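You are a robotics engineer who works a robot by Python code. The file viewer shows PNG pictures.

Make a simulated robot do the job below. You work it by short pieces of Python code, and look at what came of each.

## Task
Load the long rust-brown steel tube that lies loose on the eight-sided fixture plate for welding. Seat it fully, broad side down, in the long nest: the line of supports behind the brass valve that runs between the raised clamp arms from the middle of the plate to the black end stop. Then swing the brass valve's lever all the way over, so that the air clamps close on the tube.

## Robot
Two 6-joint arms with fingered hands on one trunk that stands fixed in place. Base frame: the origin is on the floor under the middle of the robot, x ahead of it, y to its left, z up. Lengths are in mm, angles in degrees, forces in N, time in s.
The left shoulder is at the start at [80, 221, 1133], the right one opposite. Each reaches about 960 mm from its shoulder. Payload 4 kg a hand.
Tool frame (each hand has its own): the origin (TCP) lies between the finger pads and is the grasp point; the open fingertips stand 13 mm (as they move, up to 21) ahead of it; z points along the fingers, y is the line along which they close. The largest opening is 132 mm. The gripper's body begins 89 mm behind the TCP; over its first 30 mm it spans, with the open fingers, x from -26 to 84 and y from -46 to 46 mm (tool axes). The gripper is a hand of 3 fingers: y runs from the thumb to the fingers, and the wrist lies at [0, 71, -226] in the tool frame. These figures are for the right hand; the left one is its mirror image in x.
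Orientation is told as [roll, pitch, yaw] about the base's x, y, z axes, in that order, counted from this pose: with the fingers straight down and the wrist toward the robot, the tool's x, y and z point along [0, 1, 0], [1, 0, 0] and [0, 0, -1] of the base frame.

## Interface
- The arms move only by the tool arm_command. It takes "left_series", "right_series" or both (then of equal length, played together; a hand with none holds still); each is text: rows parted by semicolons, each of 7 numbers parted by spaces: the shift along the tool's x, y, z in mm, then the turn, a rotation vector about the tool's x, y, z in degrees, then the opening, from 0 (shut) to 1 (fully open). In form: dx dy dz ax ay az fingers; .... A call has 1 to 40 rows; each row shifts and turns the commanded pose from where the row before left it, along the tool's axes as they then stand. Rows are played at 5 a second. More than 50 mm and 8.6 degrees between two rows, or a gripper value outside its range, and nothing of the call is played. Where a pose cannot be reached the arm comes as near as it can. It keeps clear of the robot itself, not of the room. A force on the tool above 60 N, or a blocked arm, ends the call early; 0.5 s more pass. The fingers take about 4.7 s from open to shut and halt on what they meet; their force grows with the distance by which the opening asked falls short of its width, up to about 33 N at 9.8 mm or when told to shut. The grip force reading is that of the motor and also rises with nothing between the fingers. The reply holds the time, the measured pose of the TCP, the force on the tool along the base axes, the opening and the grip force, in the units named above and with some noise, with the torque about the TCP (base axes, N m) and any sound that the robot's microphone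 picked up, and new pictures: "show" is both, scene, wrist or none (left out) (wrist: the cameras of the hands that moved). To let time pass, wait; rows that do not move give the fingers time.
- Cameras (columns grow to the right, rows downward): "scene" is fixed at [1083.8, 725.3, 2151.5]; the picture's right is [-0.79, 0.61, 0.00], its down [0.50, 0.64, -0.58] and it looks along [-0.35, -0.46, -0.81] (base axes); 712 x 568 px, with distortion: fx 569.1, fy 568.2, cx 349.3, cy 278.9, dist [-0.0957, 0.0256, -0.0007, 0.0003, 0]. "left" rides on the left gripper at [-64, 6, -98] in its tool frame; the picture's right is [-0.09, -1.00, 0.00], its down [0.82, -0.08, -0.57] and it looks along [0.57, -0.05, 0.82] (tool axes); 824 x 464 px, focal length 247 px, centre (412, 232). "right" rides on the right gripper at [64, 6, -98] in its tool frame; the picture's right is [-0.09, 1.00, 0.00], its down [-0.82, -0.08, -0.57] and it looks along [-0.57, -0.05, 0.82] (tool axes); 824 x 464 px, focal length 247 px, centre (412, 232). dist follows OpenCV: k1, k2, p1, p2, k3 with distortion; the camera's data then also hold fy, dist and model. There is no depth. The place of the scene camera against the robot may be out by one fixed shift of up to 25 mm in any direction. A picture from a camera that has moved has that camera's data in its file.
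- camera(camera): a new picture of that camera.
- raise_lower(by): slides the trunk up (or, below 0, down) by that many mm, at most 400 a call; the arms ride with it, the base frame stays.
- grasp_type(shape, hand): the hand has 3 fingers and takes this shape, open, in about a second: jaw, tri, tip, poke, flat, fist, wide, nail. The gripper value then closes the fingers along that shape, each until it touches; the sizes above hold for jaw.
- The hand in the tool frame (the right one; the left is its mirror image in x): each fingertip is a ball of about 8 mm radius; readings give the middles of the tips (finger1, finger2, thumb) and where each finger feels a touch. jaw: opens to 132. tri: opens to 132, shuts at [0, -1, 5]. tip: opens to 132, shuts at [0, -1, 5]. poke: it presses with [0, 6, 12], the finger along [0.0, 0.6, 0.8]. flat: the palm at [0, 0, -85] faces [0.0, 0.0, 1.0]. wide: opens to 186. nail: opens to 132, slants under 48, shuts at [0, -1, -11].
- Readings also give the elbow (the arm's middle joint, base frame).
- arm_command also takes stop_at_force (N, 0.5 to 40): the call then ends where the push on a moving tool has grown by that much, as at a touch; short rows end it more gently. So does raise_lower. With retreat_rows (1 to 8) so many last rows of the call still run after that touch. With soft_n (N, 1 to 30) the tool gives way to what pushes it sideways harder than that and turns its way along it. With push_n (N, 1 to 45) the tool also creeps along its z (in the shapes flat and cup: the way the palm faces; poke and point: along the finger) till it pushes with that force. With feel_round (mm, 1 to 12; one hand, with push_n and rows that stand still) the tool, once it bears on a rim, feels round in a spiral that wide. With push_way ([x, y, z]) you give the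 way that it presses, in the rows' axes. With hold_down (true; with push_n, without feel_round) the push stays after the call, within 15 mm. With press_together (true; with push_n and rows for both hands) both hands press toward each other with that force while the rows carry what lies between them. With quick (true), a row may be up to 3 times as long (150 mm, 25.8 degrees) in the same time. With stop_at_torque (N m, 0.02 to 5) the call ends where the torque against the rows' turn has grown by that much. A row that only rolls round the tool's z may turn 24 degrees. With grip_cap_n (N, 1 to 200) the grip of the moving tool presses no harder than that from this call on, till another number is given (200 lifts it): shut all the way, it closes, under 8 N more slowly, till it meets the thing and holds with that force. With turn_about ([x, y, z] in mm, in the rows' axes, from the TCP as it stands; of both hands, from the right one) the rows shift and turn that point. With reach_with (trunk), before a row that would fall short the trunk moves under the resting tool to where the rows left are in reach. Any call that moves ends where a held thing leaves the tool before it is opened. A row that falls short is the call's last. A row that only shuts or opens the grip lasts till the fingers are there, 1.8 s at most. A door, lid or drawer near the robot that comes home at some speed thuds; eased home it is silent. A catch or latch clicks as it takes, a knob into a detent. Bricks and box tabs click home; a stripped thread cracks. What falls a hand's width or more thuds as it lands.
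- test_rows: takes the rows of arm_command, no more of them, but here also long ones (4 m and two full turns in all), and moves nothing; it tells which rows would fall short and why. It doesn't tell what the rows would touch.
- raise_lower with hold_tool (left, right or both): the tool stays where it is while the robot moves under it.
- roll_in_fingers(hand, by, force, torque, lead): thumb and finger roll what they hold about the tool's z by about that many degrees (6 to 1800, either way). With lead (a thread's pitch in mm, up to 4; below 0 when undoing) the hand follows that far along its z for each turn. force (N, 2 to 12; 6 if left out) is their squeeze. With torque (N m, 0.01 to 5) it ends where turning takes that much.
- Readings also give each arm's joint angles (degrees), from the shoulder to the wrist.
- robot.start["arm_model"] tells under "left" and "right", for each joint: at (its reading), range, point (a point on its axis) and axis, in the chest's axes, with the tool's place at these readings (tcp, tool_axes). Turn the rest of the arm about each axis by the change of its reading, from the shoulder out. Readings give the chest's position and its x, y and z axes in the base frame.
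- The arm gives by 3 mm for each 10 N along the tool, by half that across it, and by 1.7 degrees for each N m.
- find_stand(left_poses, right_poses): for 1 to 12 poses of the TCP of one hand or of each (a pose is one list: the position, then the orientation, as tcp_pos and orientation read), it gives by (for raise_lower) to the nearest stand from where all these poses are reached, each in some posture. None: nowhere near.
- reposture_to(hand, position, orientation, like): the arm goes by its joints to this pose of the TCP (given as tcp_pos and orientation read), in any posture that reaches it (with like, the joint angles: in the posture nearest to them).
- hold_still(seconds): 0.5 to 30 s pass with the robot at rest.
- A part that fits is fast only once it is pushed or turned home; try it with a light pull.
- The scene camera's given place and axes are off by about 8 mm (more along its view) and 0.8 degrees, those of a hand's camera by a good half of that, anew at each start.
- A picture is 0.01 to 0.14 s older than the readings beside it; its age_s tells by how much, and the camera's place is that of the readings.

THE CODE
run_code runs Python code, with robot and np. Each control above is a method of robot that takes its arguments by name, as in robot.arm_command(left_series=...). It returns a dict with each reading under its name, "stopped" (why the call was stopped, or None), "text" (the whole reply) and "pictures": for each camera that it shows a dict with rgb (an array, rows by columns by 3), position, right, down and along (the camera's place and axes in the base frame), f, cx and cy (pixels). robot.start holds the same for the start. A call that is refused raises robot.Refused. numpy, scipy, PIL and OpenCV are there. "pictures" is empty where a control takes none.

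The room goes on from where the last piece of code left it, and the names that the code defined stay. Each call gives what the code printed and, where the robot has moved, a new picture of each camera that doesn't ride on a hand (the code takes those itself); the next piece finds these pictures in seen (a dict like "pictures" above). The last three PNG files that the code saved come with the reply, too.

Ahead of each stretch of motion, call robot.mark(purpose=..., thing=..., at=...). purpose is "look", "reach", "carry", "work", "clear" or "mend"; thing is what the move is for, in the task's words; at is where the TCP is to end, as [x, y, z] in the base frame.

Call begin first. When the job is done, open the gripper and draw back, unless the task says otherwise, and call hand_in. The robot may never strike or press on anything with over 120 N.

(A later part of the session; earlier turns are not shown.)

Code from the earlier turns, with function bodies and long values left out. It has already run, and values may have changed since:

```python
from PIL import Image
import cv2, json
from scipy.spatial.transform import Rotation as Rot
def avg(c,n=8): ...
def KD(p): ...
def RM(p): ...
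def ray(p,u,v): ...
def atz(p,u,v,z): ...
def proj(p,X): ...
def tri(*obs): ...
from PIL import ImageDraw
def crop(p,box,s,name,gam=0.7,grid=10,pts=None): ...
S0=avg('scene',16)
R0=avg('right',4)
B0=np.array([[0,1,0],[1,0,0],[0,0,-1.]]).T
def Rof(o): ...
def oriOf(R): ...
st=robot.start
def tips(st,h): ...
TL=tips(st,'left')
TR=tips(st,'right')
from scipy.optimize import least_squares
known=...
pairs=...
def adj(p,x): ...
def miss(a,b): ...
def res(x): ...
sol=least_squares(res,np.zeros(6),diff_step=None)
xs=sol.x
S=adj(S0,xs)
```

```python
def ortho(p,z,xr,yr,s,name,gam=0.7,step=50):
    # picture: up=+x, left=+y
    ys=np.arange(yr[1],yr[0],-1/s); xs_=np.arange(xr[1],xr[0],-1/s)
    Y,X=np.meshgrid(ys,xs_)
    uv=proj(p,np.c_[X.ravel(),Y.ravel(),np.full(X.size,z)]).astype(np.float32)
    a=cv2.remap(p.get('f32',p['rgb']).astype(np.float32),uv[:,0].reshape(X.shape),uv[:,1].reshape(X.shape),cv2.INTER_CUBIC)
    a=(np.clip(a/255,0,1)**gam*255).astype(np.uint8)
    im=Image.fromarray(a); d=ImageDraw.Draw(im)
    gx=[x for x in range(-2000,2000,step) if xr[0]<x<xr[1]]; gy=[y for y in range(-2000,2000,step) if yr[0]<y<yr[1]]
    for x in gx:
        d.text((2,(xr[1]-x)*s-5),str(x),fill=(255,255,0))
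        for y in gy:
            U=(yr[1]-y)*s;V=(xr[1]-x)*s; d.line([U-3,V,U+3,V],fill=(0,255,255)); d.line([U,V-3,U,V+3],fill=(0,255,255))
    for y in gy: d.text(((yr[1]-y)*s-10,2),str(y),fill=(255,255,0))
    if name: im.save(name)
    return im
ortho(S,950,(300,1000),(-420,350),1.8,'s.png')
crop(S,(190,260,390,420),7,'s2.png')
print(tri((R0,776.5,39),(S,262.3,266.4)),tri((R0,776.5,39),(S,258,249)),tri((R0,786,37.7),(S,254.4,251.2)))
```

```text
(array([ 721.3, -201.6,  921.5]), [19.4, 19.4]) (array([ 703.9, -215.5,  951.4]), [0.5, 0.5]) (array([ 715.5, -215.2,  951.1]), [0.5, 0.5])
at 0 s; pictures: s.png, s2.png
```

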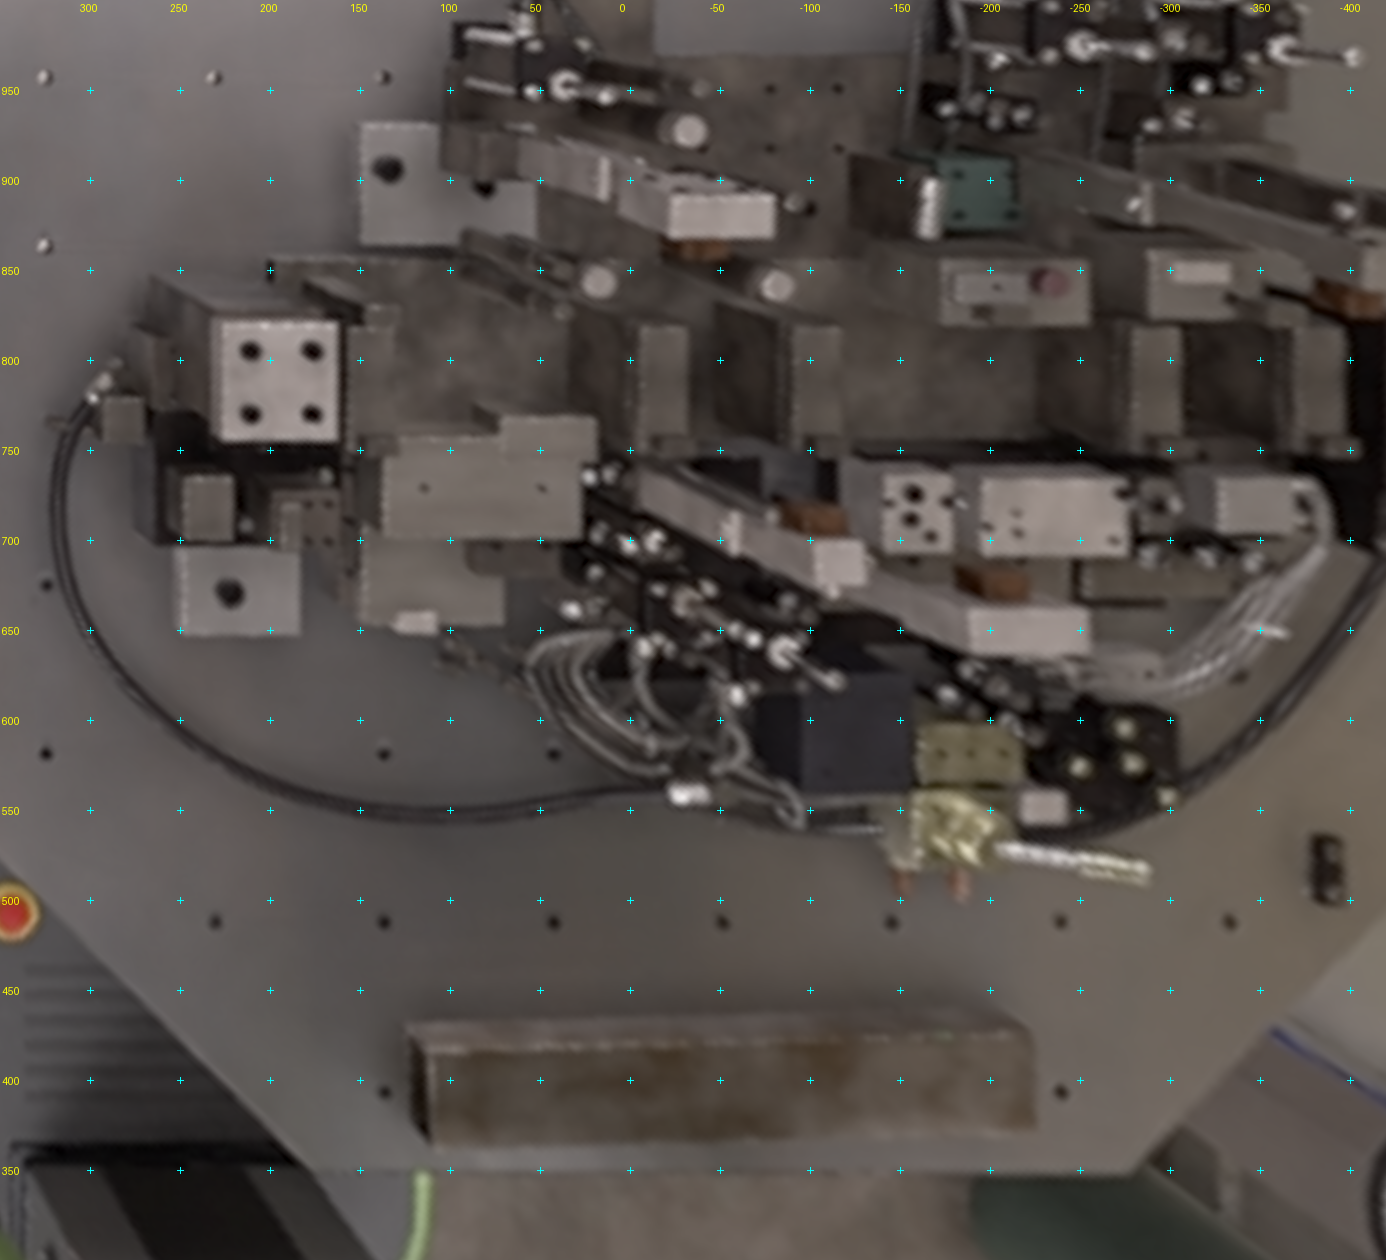

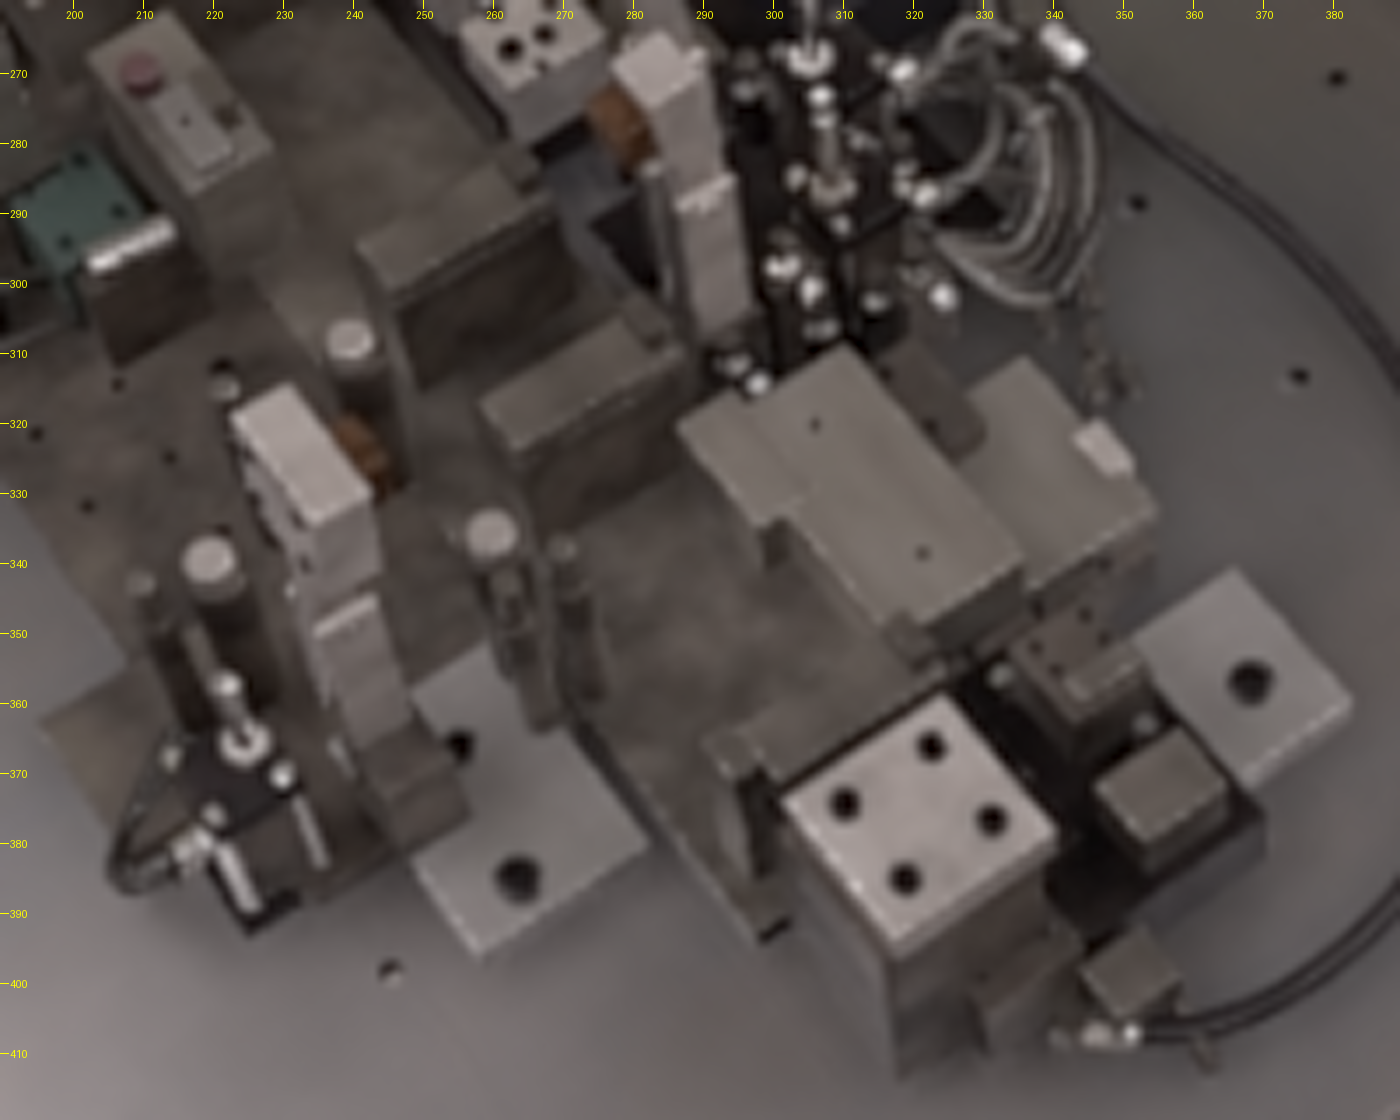

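```python
AM=robot.start['arm_model']['right']
q0=np.array(AM['at']);PT=np.array(AM['point']);AX=np.array(AM['axis']);RG=np.array(AM['range'])
CH0=np.array(st['chest position']);CA=np.array(st['chest axes']).T
def fk(q,h=0,full=False):
    R=np.eye(3);t=np.zeros(3);pts=[]
    for i in range(7):
        pts.append(R@PT[i]+t)
        if i==2: continue
        a=AX[i]/np.linalg.norm(AX[i]); Ri=Rot.from_rotvec(a*np.radians(q[i]-q0[i])).as_matrix()
        t=R@(PT[i]-Ri@PT[i])+t; R=R@Ri
    c=CH0+[0,0,h]
    p=CA@(R@np.array(AM['tcp'])+t)+c; Rt=CA@R@np.array(AM['tool_axes']).T
    if full: return p,Rt,np.array(pts)@CA.T+c
    return p,Rt
idx=[0,1,3,4,5,6]
def ik(p,R,h,qi):
    def f(x):
        q=np.zeros(7);q[idx]=x;pp,RR=fk(q,h)
        return np.r_[pp-p,300*Rot.from_matrix(RR@R.T).as_rotvec()]
    s=least_squares(f,np.array(qi,float)[idx]);q=np.zeros(7);q[idx]=s.x
    return q,np.linalg.norm(s.fun)
np.set_printoptions(suppress=True,linewidth=200,precision=1)
for h in [0,100,200,300,380]:
    for roll in [-20,-15,-10,0,10,15,20]:
        R=Rot.from_euler('x',roll,degrees=True).as_matrix()@Rof([0,0,180])
        q,e=ik(np.array([786,-220,965]),R,h,[0,60,0,50,0,70,175])
        q2,e2=ik(np.array([367,-85,890]),R,h,[-30,0,0,120,0,70,150])
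        print(h,roll,q,round(e,1),fk(q,h,True)[2][3],'| pick',q2,round(e2,1),fk(q2,h,True)[2][3])
```

```text
0 -20 [ -7.1  62.2   0.   66.4 -19.8 -88.7 172.9] 0.0 [ 426.8 -178.5  993.1] | pick [ -44.6   18.7    0.   142.2  -52.2 -126.2  172.4] 0.0 [ 191.2 -111.6  791.3]
0 -15 [ -5.4  62.5   0.   67.  -14.9 -89.5 174.6] 0.0 [ 428.6 -188.6  994.8] | pick [ -42.    18.7    0.   144.5  -46.7 -127.6  175.5] 0.0 [ 196.2 -116.8  791.4]
0 -10 [ -3.7  62.7   0.   67.4 -10.  -90.1 176.3] 0.0 [ 429.9 -199.1  996. ] | pick [ -39.1   18.6    0.   146.8  -40.6 -128.7  179.2] 0.0 [ 200.7 -123.4  791. ]
0 0 [ -0.1  62.9   0.   67.7  -0.1 -90.6 180.1] 0.0 [ 431.  -220.7  997. ] | pick [ -32.2   17.6    0.   150.7  -26.5 -129.8  188.1] 0.0 [ 206.6 -141.6  788.4]
0 10 [  3.4  62.7   0.   67.4   9.9 -90.1 183.9] 0.0 [ 429.9 -242.3  995.9] | pick [ -24.2   15.5    0.   153.9  -10.4 -128.6  198.3] 0.0 [ 204.8 -165.3  783.1]
0 15 [  5.1  62.5   0.   67.1  14.8 -89.5 185.6] 0.0 [ 428.6 -252.7  994.5] | pick [ -19.8   14.     0.   155.    -2.2 -126.7  203.3] 0.0 [ 199.8 -178.2  779.6]
0 20 [  6.8  62.2   0.   66.5  19.7 -88.7 187.3] 0.0 [ 426.8 -262.8  992.8] | pick [ -15.3   12.1    0.   155.8    5.8 -124.   207.8] 0.0 [ 191.6 -190.9  775.6]
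100 -20 [ -7.1  53.5   0.   66.  -20.1 -80.1 176. ] 0.0 [ 401.5 -181.7 1041.6] | pick [ -44.6    3.     0.   137.6  -43.7 -112.5  189.6] 0.0 [ 121.  -180.9  861.8]
100 -15 [ -5.4  53.6   0.   66.9 -15.1 -80.8 176.9] 0.0 [ 402.8 -191.1 1042.2] | pick [ -42.     2.1    0.   140.1  -38.5 -111.9  191.9] 0.0 [ 118.4 -186.9  860.9]
100 -10 [ -3.7  53.6   0.   67.5 -10.1 -81.3 177.9] 0.0 [ 403.8 -200.8 1042.6] | pick [ -39.1    1.     0.   142.4  -33.  -111.   194.3] 0.0 [ 114.6 -193.3  860. ]
100 0 [ -0.1  53.7   0.   68.1  -0.1 -81.8 180.1] 0.0 [ 404.6 -220.7 1042.9] | pick [ -32.2   -1.6    0.   146.3  -21.1 -108.1  198.9] 0.0 [ 103.1 -206.8  858.4]
100 10 [  3.4  53.6   0.   67.6  10.  -81.3 182.3] 0.0 [ 403.8 -240.7 1042.4] | pick [ -24.2   -4.9    0.   149.    -8.4 -103.6  202.8] 0.0 [  85.4 -219.   857.4]
100 15 [  5.1  53.5   0.   67.   15.  -80.8 183.3] 0.0 [ 402.8 -250.4 1041.9] | pick [-19.8  -6.7   0.  149.7 178.2 100.8  24.3] 0.0 [  74.3 -223.5  857.4]
100 20 [  6.8  53.4   0.   66.1  20.  -80.  184.2] 0.0 [ 401.4 -259.8 1041.3] | pick [-195.3 -127.5    0.   150.   174.8   66.4  206.7] 0.0 [ 389.2 -136.7 1432.4]
200 -20 [ -7.1  47.7   0.   59.9 -21.3 -68.9 180.4] 0.0 [ 380.5 -184.3 1109.8] | pick [ 135.3 -112.3    0.   128.2   54.2  -51.9  -10.8] 0.0 [ 337.1   32.5 1441.2]
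200 -15 [ -5.4  47.5   0.   61.2 -15.9 -69.5 180.2] 0.0 [ 380.8 -193.1 1109. ] | pick [ 138.  -112.9    0.   130.8   46.1  -53.3   -3.4] 0.0 [ 347.7   19.7 1444.9]
200 -10 [ -3.7  47.4   0.   62.2 -10.6 -69.9 180.1] 0.0 [ 381.1 -202.2 1108.4] | pick [-39.1 -10.2   0.  133.1 149.4  93.4  25.3] 0.0 [  57.2 -239.9  958.5]
200 0 [ -0.1  47.3   0.   62.9  -0.1 -70.2 180.1] 0.0 [ 381.4 -220.8 1108. ] | pick [-32.2 -13.6   0.  136.7 -20.  -87.8 206.6] 0.0 [  36.4 -248.9  960.9]
200 10 [  3.4  47.4   0.   62.2  10.5 -69.9 180.2] 0.0 [ 381.1 -239.3 1108.3] | pick [-24.2 -17.1   0.  138.8 171.8  81.4  26.1] 0.0 [  12.7 -251.6  964.7]
200 15 [  5.1  47.5   0.   61.3  15.8 -69.5 180.1] 0.0 [ 380.7 -248.4 1108.7] | pick [-19.8 -18.6   0.  139.2 178.2  78.3  25. ] 0.0 [   1.  -249.9  966.8]
200 20 [  6.8  47.6   0.   60.   21.2 -68.9 179.9] 0.0 [ 380.4 -257.3 1109.5] | pick [-15.3 -20.1   0.  139.1 184.9  75.3  23.3] 0.0 [  -9.9 -246.   969.1]
300 -20 [ -7.1  46.2   0.   45.9 -24.5 -54.6 187.2] 0.0 [ 374.8 -185.  1202.3] | pick [-44.6 -11.5   0.  114.9 -39.9 -84.4 214.4] 0.0 [  53.4 -247.7 1059.2]
300 -15 [ -5.4  45.6   0.   48.  -18.3 -55.  185.2] 0.0 [ 373.2 -193.8 1199.1] | pick [-42.  -13.4   0.  117.6 -35.7 -81.2 214.7] 0.0 [  43.1 -254.6 1060.7]
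300 -10 [ -3.7  45.2   0.   49.5 -12.2 -55.3 183.4] 0.0 [ 372.1 -202.8 1196.9] | pick [-39.1 -15.2   0.  119.8 -31.3 -77.8 214.7] 0.0 [  32.  -260.4 1062.5]
300 0 [ -0.1  44.8   0.   50.7  -0.1 -55.6 180.1] 0.0 [ 371.3 -220.8 1195.2] | pick [-32.2 -18.8   0.  123.2 -21.3 -70.4 213.2] 0.0 [   8.2 -266.7 1067. ]
300 10 [  3.4  45.1   0.   49.6  12.  -55.3 176.9] 0.0 [ 372.  -238.8 1196.7] | pick [-24.2 -21.9   0.  124.9 170.8  62.9  29. ] 0.0 [ -15.5 -264.3 1072.2]
300 15 [  5.1  45.5   0.   48.2  18.1 -55.  175.1] 0.0 [ 373.  -247.7 1198.7] | pick [-19.8 -23.2   0.  125.  177.9  59.6  25.7] 0.0 [ -25.9 -259.6 1074.6]
300 20 [  6.8  46.1   0.   46.   24.4 -54.6 173.1] 0.0 [ 374.6 -256.6 1201.9] | pick [-15.3 -24.2   0.  124.7 185.7  56.9  21.4] 0.0 [ -34.7 -252.8 1076.6]
380 -20 [ -7.   56.4   0.   12.1 -37.1 -33.9 204.5] 2.3 [ 410.8 -180.6 1338.4] | pick [ -44.6  -11.6    0.   101.7  318.5  -74.2 -136.7] 0.0 [  52.9 -248.1 1139.3]
380 -15 [ -5.4  52.8   0.   20.4 -25.9 -36.1 195.9] 0.0 [ 400.2 -191.3 1317.8] | pick [-42.  -13.6   0.  104.4 142.2  70.5  43. ] 0.0 [  41.7 -255.8 1140.9]
380 -10 [ -3.7  50.4   0.   25.9 -16.5 -37.5 189.6] 0.0 [ 392.6 -201.5 1304.8] | pick [-39.1 -15.6   0.  106.8 146.3  66.4  42.3] 0.0 [  30.1 -261.8 1142.9]
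380 0 [ -0.1  49.1   0.   29.1  -0.1 -38.2 180.2] 0.0 [ 388.3 -220.8 1297.5] | pick [-32.2 -19.1   0.  110.1 156.2  58.   39. ] 0.0 [   6.4 -267.7 1147.5]
380 10 [  3.4  50.3   0.   26.1  16.3 -37.6 170.8] 0.0 [ 392.4 -240.  1304.2] | pick [-24.2 -21.9   0.  111.5 169.3  49.8  31.8] 0.0 [ -15.5 -264.3 1152.2]
380 15 [  5.1  52.6   0.   20.9  25.6 -36.2 164.6] 0.0 [ 399.5 -250.1 1316.5] | pick [-19.8 -22.9   0.  111.5 177.5  46.4  26.3] 0.0 [ -24.5 -259.1 1154.1]
380 20 [  6.8  56.4   0.   12.1  37.  -33.8 155.8] 2.0 [ 410.9 -260.8 1338.3] | pick [-15.3 -23.6   0.  111.  186.9  43.8  19.6] 0.0 [ -31.6 -251.9 1155.5]
at 0 s; pictures: none, as the robot has not moved
```

```python
def Rg(roll,pitch,yaw=0): # grip orientation, thumb on the far side
    return Rot.from_euler('z',yaw,degrees=True).as_matrix()@Rot.from_euler('y',pitch,degrees=True).as_matrix()@Rot.from_euler('x',roll,degrees=True).as_matrix()@Rof([0,0,180])
for h in [300,340,370]:
    for roll in [-12,-14,-16]:
      for pitch in [0,-4]:
        out=[]
        for pos in [(786,-235,960),(786,-235,1060),(700,-260,1130),(367,-88,890)]:
            q,e=ik(np.array(pos),Rg(roll,pitch),h,[-10,30,0,80,160,55,10]); out.append((q[[3,4,5]],round(e)))
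        print(h,roll,pitch,out)
H=340
qs=np.array(st['right_joint angles'])
qe,e=ik(np.array([367,-70,980]),Rg(-14,0,2),H,[-40,-10,0,120,150,80,30]);print(qe,e)
for t in np.linspace(0,1,11):
    p,R,pts=fk(qs+(qe-qs)*t,H,True)
    print(round(t,1),p,oriOf(R),'cam',p+R@[64,6,-98],(R@[-.57,-.05,.82]*10),'el',pts[3],'wr',pts[5])
```

```text
300 -12 0 [(array([ 48.6, 166.3,  54.2]), 0), (array([ 61.8, 168.1,  69. ]), 0), (array([ 91.4, 170.3,  88.9]), 0), (array([119.2, 147.1,  78.9]), 0)]
300 -12 -4 [(array([ 54.2, 165.7,  52.4]), 0), (array([ 66.6, 167.7,  66.8]), 0), (array([ 94.8, 170.2,  86. ]), 0), (array([119.9, 143.2,  76.1]), 0)]
300 -14 0 [(array([ 48. , 163.8,  54.1]), 0), (array([ 61.4, 166. ,  68.8]), 0), (array([ 91.2, 168.2,  88.6]), 0), (array([118.3, 145.3,  80.2]), 0)]
300 -14 -4 [(array([ 53.7, 163.1,  52.3]), 0), (array([ 66.3, 165.5,  66.6]), 0), (array([ 94.7, 168.1,  85.7]), 0), (array([118.9, 141.5,  77.7]), 0)]
300 -16 0 [(array([ 47.4, 161.3,  54. ]), 0), (array([ 61.1, 163.8,  68.6]), 0), (array([ 91.1, 166.2,  88.3]), 0), (array([117.3, 143.6,  81.6]), 0)]
300 -16 -4 [(array([ 53.1, 160.4,  52.2]), 0), (array([ 65.9, 163.2,  66.4]), 0), (array([ 94.5, 166. ,  85.4]), 0), (array([118. , 139.8,  79.2]), 0)]
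340 -12 0 [(array([ 39.4, 164.6,  46.6]), 0), (array([ 57.6, 167.6,  63.6]), 0), (array([ 89.5, 170.2,  84. ]), 0), (array([113. , 146.1,  73.2]), 0)]
340 -12 -4 [(array([ 46.3, 164. ,  45.4]), 0), (array([ 62.6, 167.1,  61.4]), 0), (array([ 92.9, 170.1,  81. ]), 0), (array([113.5, 142. ,  70.8]), 0)]
340 -14 0 [(array([ 38.6, 161.8,  46.5]), 0), (array([ 57.2, 165.4,  63.4]), 0), (array([ 89.3, 168.2,  83.7]), 0), (array([112.1, 144.4,  74.7]), 0)]
340 -14 -4 [(array([ 45.5, 161.1,  45.3]), 0), (array([ 62.2, 164.8,  61.3]), 0), (array([ 92.7, 168. ,  80.7]), 0), (array([112.6, 140.4,  72.4]), 0)]
340 -16 0 [(array([ 37.7, 159. ,  46.3]), 0), (array([ 56.8, 163.1,  63.2]), 0), (array([ 89.2, 166.1,  83.4]), 0), (array([111.1, 142.8,  76.2]), 0)]
340 -16 -4 [(array([ 44.7, 158.1,  45.2]), 0), (array([ 61.8, 162.4,  61.1]), 0), (array([ 92.5, 165.8,  80.4]), 0), (array([111.6, 138.8,  74.1]), 0)]
370 -12 0 [(array([ 28.3, 162.2,  39. ]), 0), (array([ 53.6, 167. ,  59.1]), 0), (array([ 87.6, 170.1,  80.1]), 0), (array([107.9, 145.2,  69.1]), 0)]
370 -12 -4 [(array([ 37.9, 161.9,  39.1]), 0), (array([ 58.9, 166.5,  57.1]), 0), (array([ 90.9, 170. ,  77. ]), 0), (array([108.4, 140.8,  66.9]), 0)]
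370 -14 0 [(array([ 26.9, 158.8,  38.7]), 0), (array([ 53.1, 164.7,  59. ]), 0), (array([ 87.4, 168.1,  79.8]), 0), (array([107. , 143.5,  70.7]), 0)]
370 -14 -4 [(array([ 36.9, 158.5,  39. ]), 0), (array([ 58.4, 164. ,  57. ]), 0), (array([ 90.7, 167.8,  76.7]), 0), (array([107.4, 139.2,  68.6]), 0)]
370 -16 0 [(array([ 25.1, 155.2,  38.3]), 0), (array([ 52.6, 162.3,  58.8]), 0), (array([ 87.2, 166. ,  79.5]), 0), (array([106. , 141.9,  72.2]), 0)]
370 -16 -4 [(array([ 35.8, 155.1,  38.9]), 0), (array([ 57.8, 161.6,  56.8]), 0), (array([ 90.5, 165.6,  76.4]), 0), (array([106.4, 137.7,  70.4]), 0)]
[-43.5 -10.9   0.  124.1 145.6  87.9  29.7] 5.267313326302943e-13
0.0 [ 220.  -256.9 1602.1] [-0.1 -0.1  0. ] cam [ 225.8 -192.8 1700. ] [-0.5 -5.7 -8.2] el [ 448.5 -283.2 1523.4] wr [ 290.4 -256.7 1827.8]
0.1 [ 242.2 -296.1 1581.3] [-6.7 12.9 14.2] cam [ 249.  -217.  1667.5] [-0.5 -6.9 -7.2] el [ 455.4 -249.1 1456. ] wr [ 351.1 -241.4 1783.8]
0.2 [ 282.9 -328.3 1560. ] [-10.2  25.3  29.5] cam [ 279.8 -237.8 1634.3] [ 0.5 -7.9 -6.2] el [ 447.1 -214.5 1389.3] wr [ 401.6 -215.3 1730.3]
0.3 [ 339.7 -345.8 1531.2] [-9.7 36.2 47.6] cam [ 318.5 -251.1 1597. ] [ 2.1 -8.1 -5.5] el [ 424.  -182.9 1325.2] wr [ 438.9 -181.2 1669. ]
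0.4 [ 405.  -342.6 1488.9] [-4.2 43.9 69.8] cam [ 362.1 -253.5 1551.7] [ 3.9 -7.6 -5.2] el [ 387.5 -157.8 1265.9] wr [ 460.9 -142.6 1601.8]
0.5 [ 466.8 -316.7 1429.2] [ 5.5 46.9 95.8] cam [ 404.7 -242.7 1495.6] [ 5.5 -6.2 -5.6] el [ 340.1 -142.  1213.3] wr [ 466.9 -103.2 1530.8]
0.6 [ 512.2 -270.5 1351.8] [ 15.2  44.2 121.5] cam [ 438.6 -219.5 1427.4] [ 6.5 -4.2 -6.4] el [ 284.6 -137.6 1169.1] wr [ 456.8  -66.9 1458.4]
0.7 [ 529.2 -211.7 1260.1] [ 20.9  36.7 142.9] cam [ 455.8 -187.4 1348.2] [ 6.4 -1.8 -7.5] el [ 224.6 -145.9 1134.5] wr [ 432.   -37.5 1386.8]
0.8 [ 510.5 -151.1 1161.1] [ 21.7  26.  159.3] cam [ 450.2 -153.  1261.5] [ 5.2  0.4 -8.5] el [ 164.  -167.1 1110.9] wr [ 394.5  -18.  1318.3]
0.9 [ 454.8 -100.4 1064.3] [ 19.   13.6 171.9] cam [ 418.6 -124.1 1173.2] [ 3.1  2.3 -9.2] el [ 106.5 -200.6 1098.9] wr [ 347.5  -11.  1255. ]
1.0 [367. -70. 980.] [  14.    0. -178.] cam [ 362.3 -108.6 1090.6] [ 0.4  3.6 -9.3] el [  55.6 -244.6 1098.9] wr [ 294.4  -18.  1198.9]
at 0 s; pictures: none, as the robot has not moved
```

```python
robot.mark(purpose="reach",thing="long rust-brown steel tube",at=[367,-88,892])
H=350
r=robot.raise_lower(by=H); print(r['text'])
qe,e=ik(np.array([367,-65,980]),Rg(-16,0,2),H,[-40,-10,0,120,150,80,30])
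qm=qs+(qe-qs)*0.76
p,R=fk(qm,H); print(qm,p,oriOf(R))
r=robot.reposture_to(hand='right',position=[float(v) for v in p],orientation=[float(v) for v in oriOf(R)],like=[float(v) for v in qm]); print(r['text'])
last=r
R1=avg('right',4); S1=adj(avg('scene',4),xs)
crop(R1,(0,0,824,464),2,'r.png',gam=0.85,grid=50)
```

```text
time_s: 4.8
left_tcp_pos: [533.4, 686.6, 1092.1]
left_orientation: [21.4, -19.5, -3.8]
left_ft_force: [0.0, 0.3, -0.6]
left_moment: [-0.03, 0.01, 0.02]
left_finger_gap: 131.9
left_grasp_force: 0.0
left_shape: jaw
left_fingertips: [[-12.4, 74.2, 4.9], [11.7, 74.0, 5.1], [-0.5, -74.9, 3.4]]
left_joint angles: [41.0, 37.1, 0.0, 77.5, -30.3, -115.2, -46.9]
left_elbow: [272.4, 387.7, 1208.1]
right_tcp_pos: [224.0, -256.2, 1609.4]
right_orientation: [-0.1, 0.2, 0.0]
right_ft_force: [0.7, 0.1, 0.3]
right_moment: [-0.02, 0.0, 0.0]
right_finger_gap: 131.8
right_grasp_force: 0.1
right_shape: jaw
right_fingertips: [[12.4, 74.4, 4.6], [-11.6, 74.1, 5.1], [0.4, -75.4, 3.8]]
right_joint angles: [9.5, 91.5, 0.0, 122.6, 6.4, 106.2, -5.5]
right_elbow: [451.2, -280.9, 1530.0]
trunk travel left (down, up): [-736.0, 104.0]
chest position: [4.3, 1.3, 1483.5]
chest axes: [[1.0, 0.0, -0.0029], [0.0, 1.0, -0.0009], [0.0029, 0.0009, 1.0]]
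[-32.1  14.3   0.  121.6 110.6  92.4  22.2] [ 525.4 -164.8 1207.9] [ 23.   30.9 153.7]
Traceback (most recent call last):
  File "code9", line 8, in <module>
    r=robot.reposture_to(hand='right',position=[float(v) for v in p],orientation=[float(v) for v in oriOf(R)],like=[float(v) for v in qm]); print(r['text'])
Refused: it found no way there; nothing moved
at 5 s; pictures: scene
```

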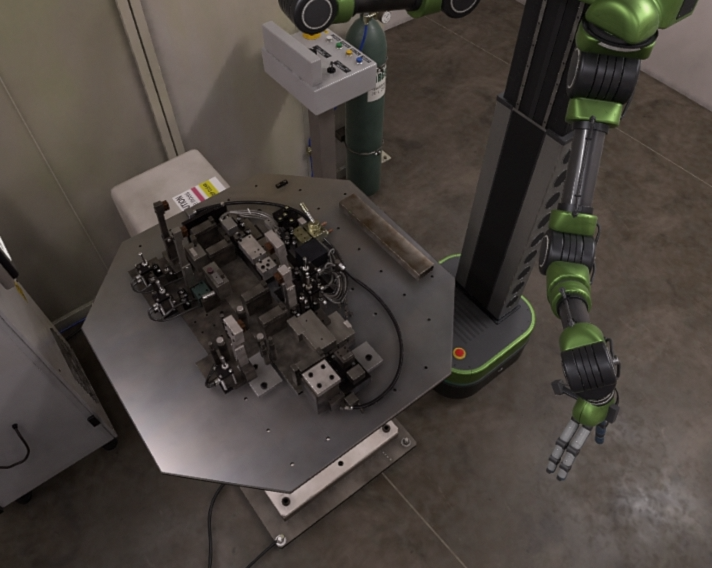

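```python
last=r
def pose(r=None,h='right'):
    r=r or last
    return np.array(r[h+'_tcp_pos'],float),Rof(r[h+'_orientation'])
def rows_from(poses,p0,R0_,grips):
    out=[]
    if np.isscalar(grips): grips=[grips]*len(poses)
    for (p,R),g in zip(poses,grips):
        d=R0_.T@(p-p0); a=np.degrees(Rot.from_matrix(R0_.T@R).as_rotvec())
        out.append(' '.join('%.3f'%v for v in [*d,*a,g])); p0,R0_=p,R
    return '; '.join(out)
def orth(R):
    U,_,V=np.linalg.svd(R); return U@V
p0,Rc=pose()
ps=[fk(qs+(qe-qs)*t,H) for t in np.linspace(0,1,31)[1:]]
ps=[(p,orth(R)) for p,R in ps]
ps+= [(np.array([367,-77,935.]),Rg(-16,0,2)),(np.array([367,-88,892.]),Rg(-16,0,2))]
t=robot.test_rows(right_series=rows_from(ps,p0,Rc,1)); print(t['text'])
print(robot.find_stand(right_poses=[[367,-88,892,*oriOf(Rg(-16,0,2))],[786,-230,960,*oriOf(Rg(-16,0,0))]])['text'])
```

```text
every row is in reach
right fingertips at the last pose, as now bent (base frame): [[294.0, -102.0, 892.0], [293.0, -79.0, 886.0], [443.0, -85.0, 890.0]]
by: -200.0
at 5 s; pictures: scene
```

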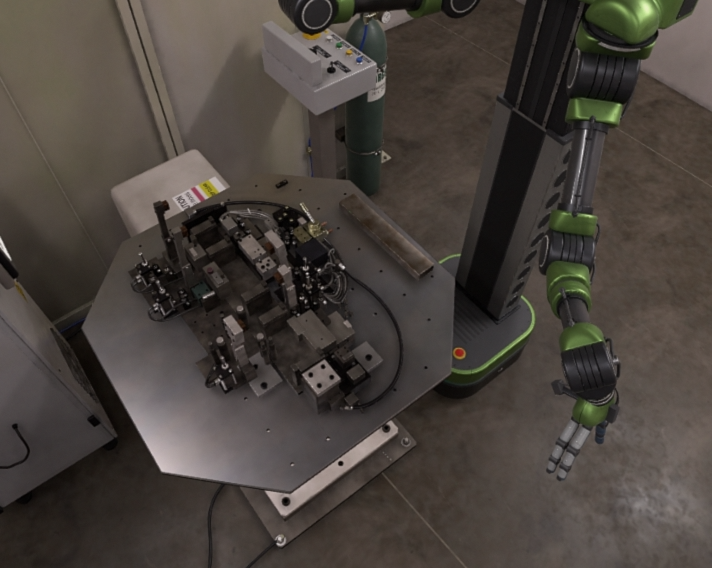

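```python
base=[fk(qs+(qe-qs)*t,H) for t in np.linspace(0,1,11)[1:]]
base=[(p,orth(R)) for p,R in base]
for roll in [-14,-16,-18,-20]:
    ps2=base+[(np.array([367,-88,892.]),Rg(roll,0,2))]+[(np.array(x,float),Rg(roll,0,0)) for x in [(400,-88,1100),(600,-130,1150),(700,-150,1150),(786,-200,1130),(786,-220,1050),(786,-220,1000),(786,-220,960),(786,-240,960)]]
    t=robot.test_rows(right_series=rows_from(ps2,p0,Rc,1)); print(roll,t['text'])
    print([ik(p,R,H,[-10,30,0,80,160,55,10])[0][4].round(1) for p,R in ps2[10:]])
```

```text
-14 every row is in reach
right fingertips at the last pose, as now bent (base frame): [[713.0, -252.0, 961.0], [713.0, -228.0, 955.0], [862.0, -240.0, 960.0]]
[np.float64(144.9), np.float64(146.7), np.float64(157.9), np.float64(161.0), np.float64(164.1), np.float64(164.0), np.float64(162.3), np.float64(159.8), np.float64(161.5)]
-16 every row is in reach
right fingertips at the last pose, as now bent (base frame): [[713.0, -252.0, 961.0], [713.0, -229.0, 955.0], [862.0, -240.0, 960.0]]
[np.float64(143.2), np.float64(144.7), np.float64(155.8), np.float64(159.0), np.float64(162.0), np.float64(161.7), np.float64(159.8), np.float64(156.8), np.float64(158.5)]
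-18 every row is in reach
right fingertips at the last pose, as now bent (base frame): [[713.0, -252.0, 962.0], [713.0, -229.0, 955.0], [862.0, -240.0, 960.0]]
[np.float64(141.6), np.float64(142.6), np.float64(153.8), np.float64(157.0), np.float64(159.9), np.float64(159.3), np.float64(157.2), np.float64(153.7), np.float64(155.4)]
-20 every row is in reach
right fingertips at the last pose, as now bent (base frame): [[713.0, -252.0, 963.0], [713.0, -229.0, 954.0], [862.0, -240.0, 960.0]]
[np.float64(140.0), np.float64(140.7), np.float64(151.8), np.float64(155.0), np.float64(157.8), np.float64(157.0), np.float64(154.5), np.float64(150.5), np.float64(152.3)]
at 5 s; pictures: scene
```

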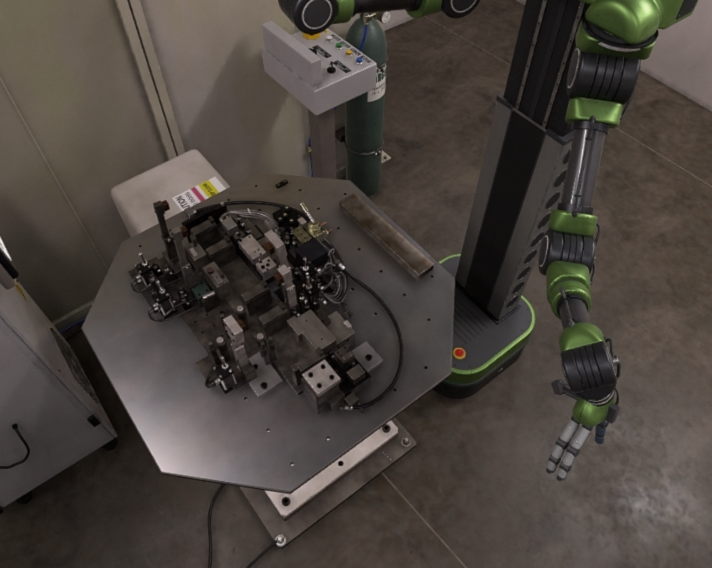

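```python
CMD=[p0,Rc]
def brief(r):
    print({k:r[k] for k in r if (k.startswith('right') and 'shape' not in k) or k in('stopped','time_s','chest position')})
    extra=[l for l in r['text'].split('\n') if not l.startswith(('left_','right_','time_s','chest','trunk'))]
    if extra: print(extra)
def play(poses,grips,**kw):
    global last,CMD
    r=robot.arm_command(right_series=rows_from(poses,CMD[0],CMD[1],grips),**kw)
    last=r
    CMD=list(pose(r)) if r['stopped'] else [poses[-1][0].copy(),poses[-1][1].copy()]
    brief(r); return r
robot.mark(purpose="reach",thing="long rust-brown steel tube",at=[367,-88,892])
play(ps[:23],1); print(CMD[0],oriOf(CMD[1]))
R1=avg('right',4); S1=adj(avg('scene',4),xs); L1=last
crop(R1,(0,0,824,464),2,'r.png',gam=0.85,grid=50)
```

```text
{'stopped': None, 'time_s': 10.7, 'right_tcp_pos': [525.4, -161.2, 1205.4], 'right_orientation': [23.1, 30.1, 154.8], 'right_ft_force': [-0.1, 0.0, -1.3], 'right_moment': [0.0, 0.02, 0.0], 'right_finger_gap': 131.8, 'right_grasp_force': 0.1, 'right_fingertips': [[12.4, 74.4, 4.6], [-11.6, 74.1, 5.1], [0.4, -75.4, 3.8]], 'right_joint angles': [-32.2, 13.8, 0.0, 122.7, 111.8, 92.5, 21.3], 'right_elbow': [187.0, -152.2, 1129.4], "right joints allow a turn about the tool's z of": [50.0, -70.0], 'chest position': [3.5, 2.9, 1482.9]}
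["right joints allow a turn about the tool's z of: [50.0, -70.0]"]
[ 523.8 -160.8 1201. ] [ 23.1  30.2 154.8]
at 11 s; pictures: scene, r.png
```

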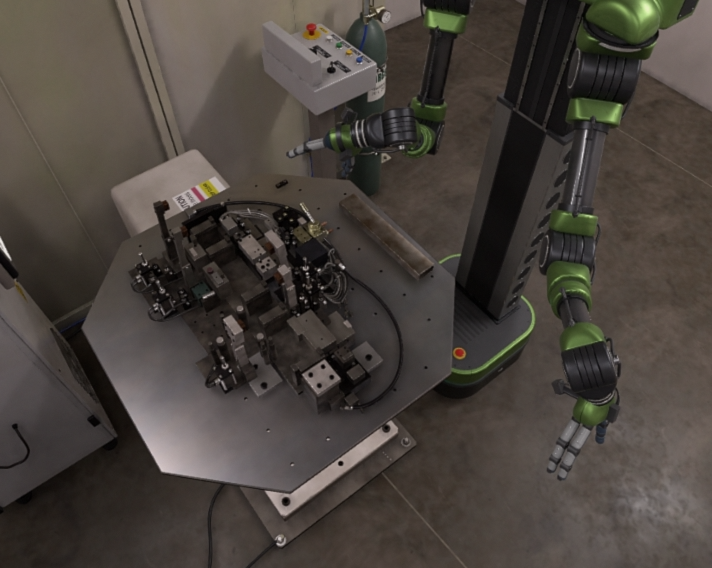

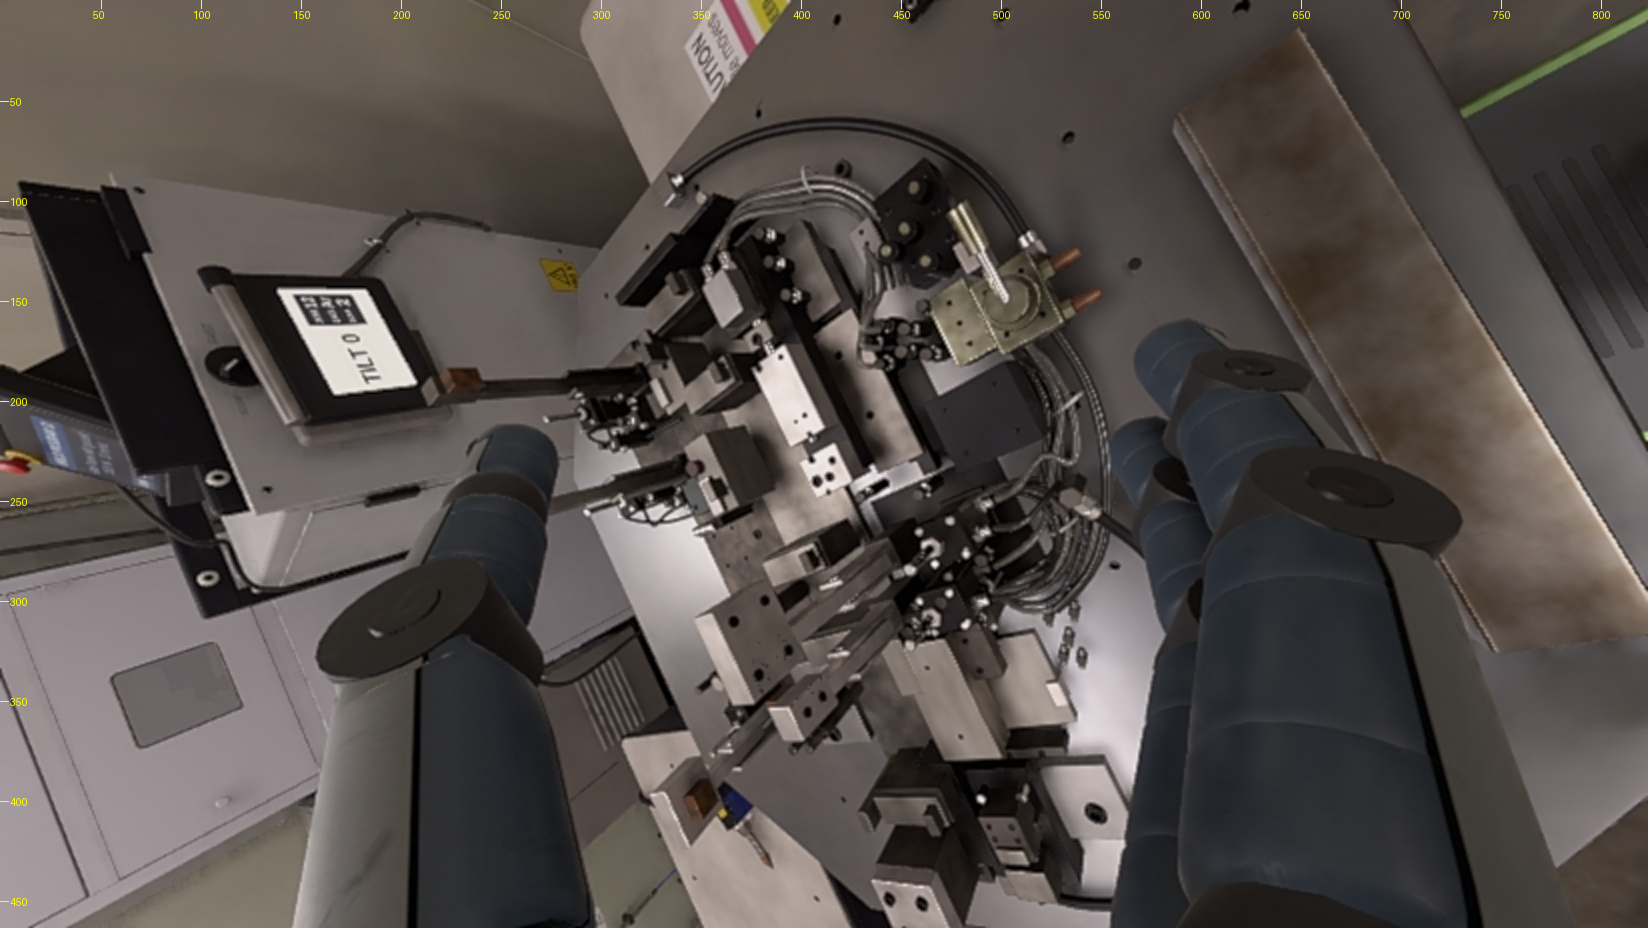

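```python
R1=avg('right',10)
crop(R1,(290,80,450,240),8,'r.png',gam=0.65,grid=10)
crop(R1,(310,200,510,440),6,'r2.png',gam=0.7,grid=10)
crop(R1,(430,60,580,200),8,'r3.png',gam=0.7,grid=10)
```

```text
at 11 s; pictures: r.png, r2.png, r3.png
```

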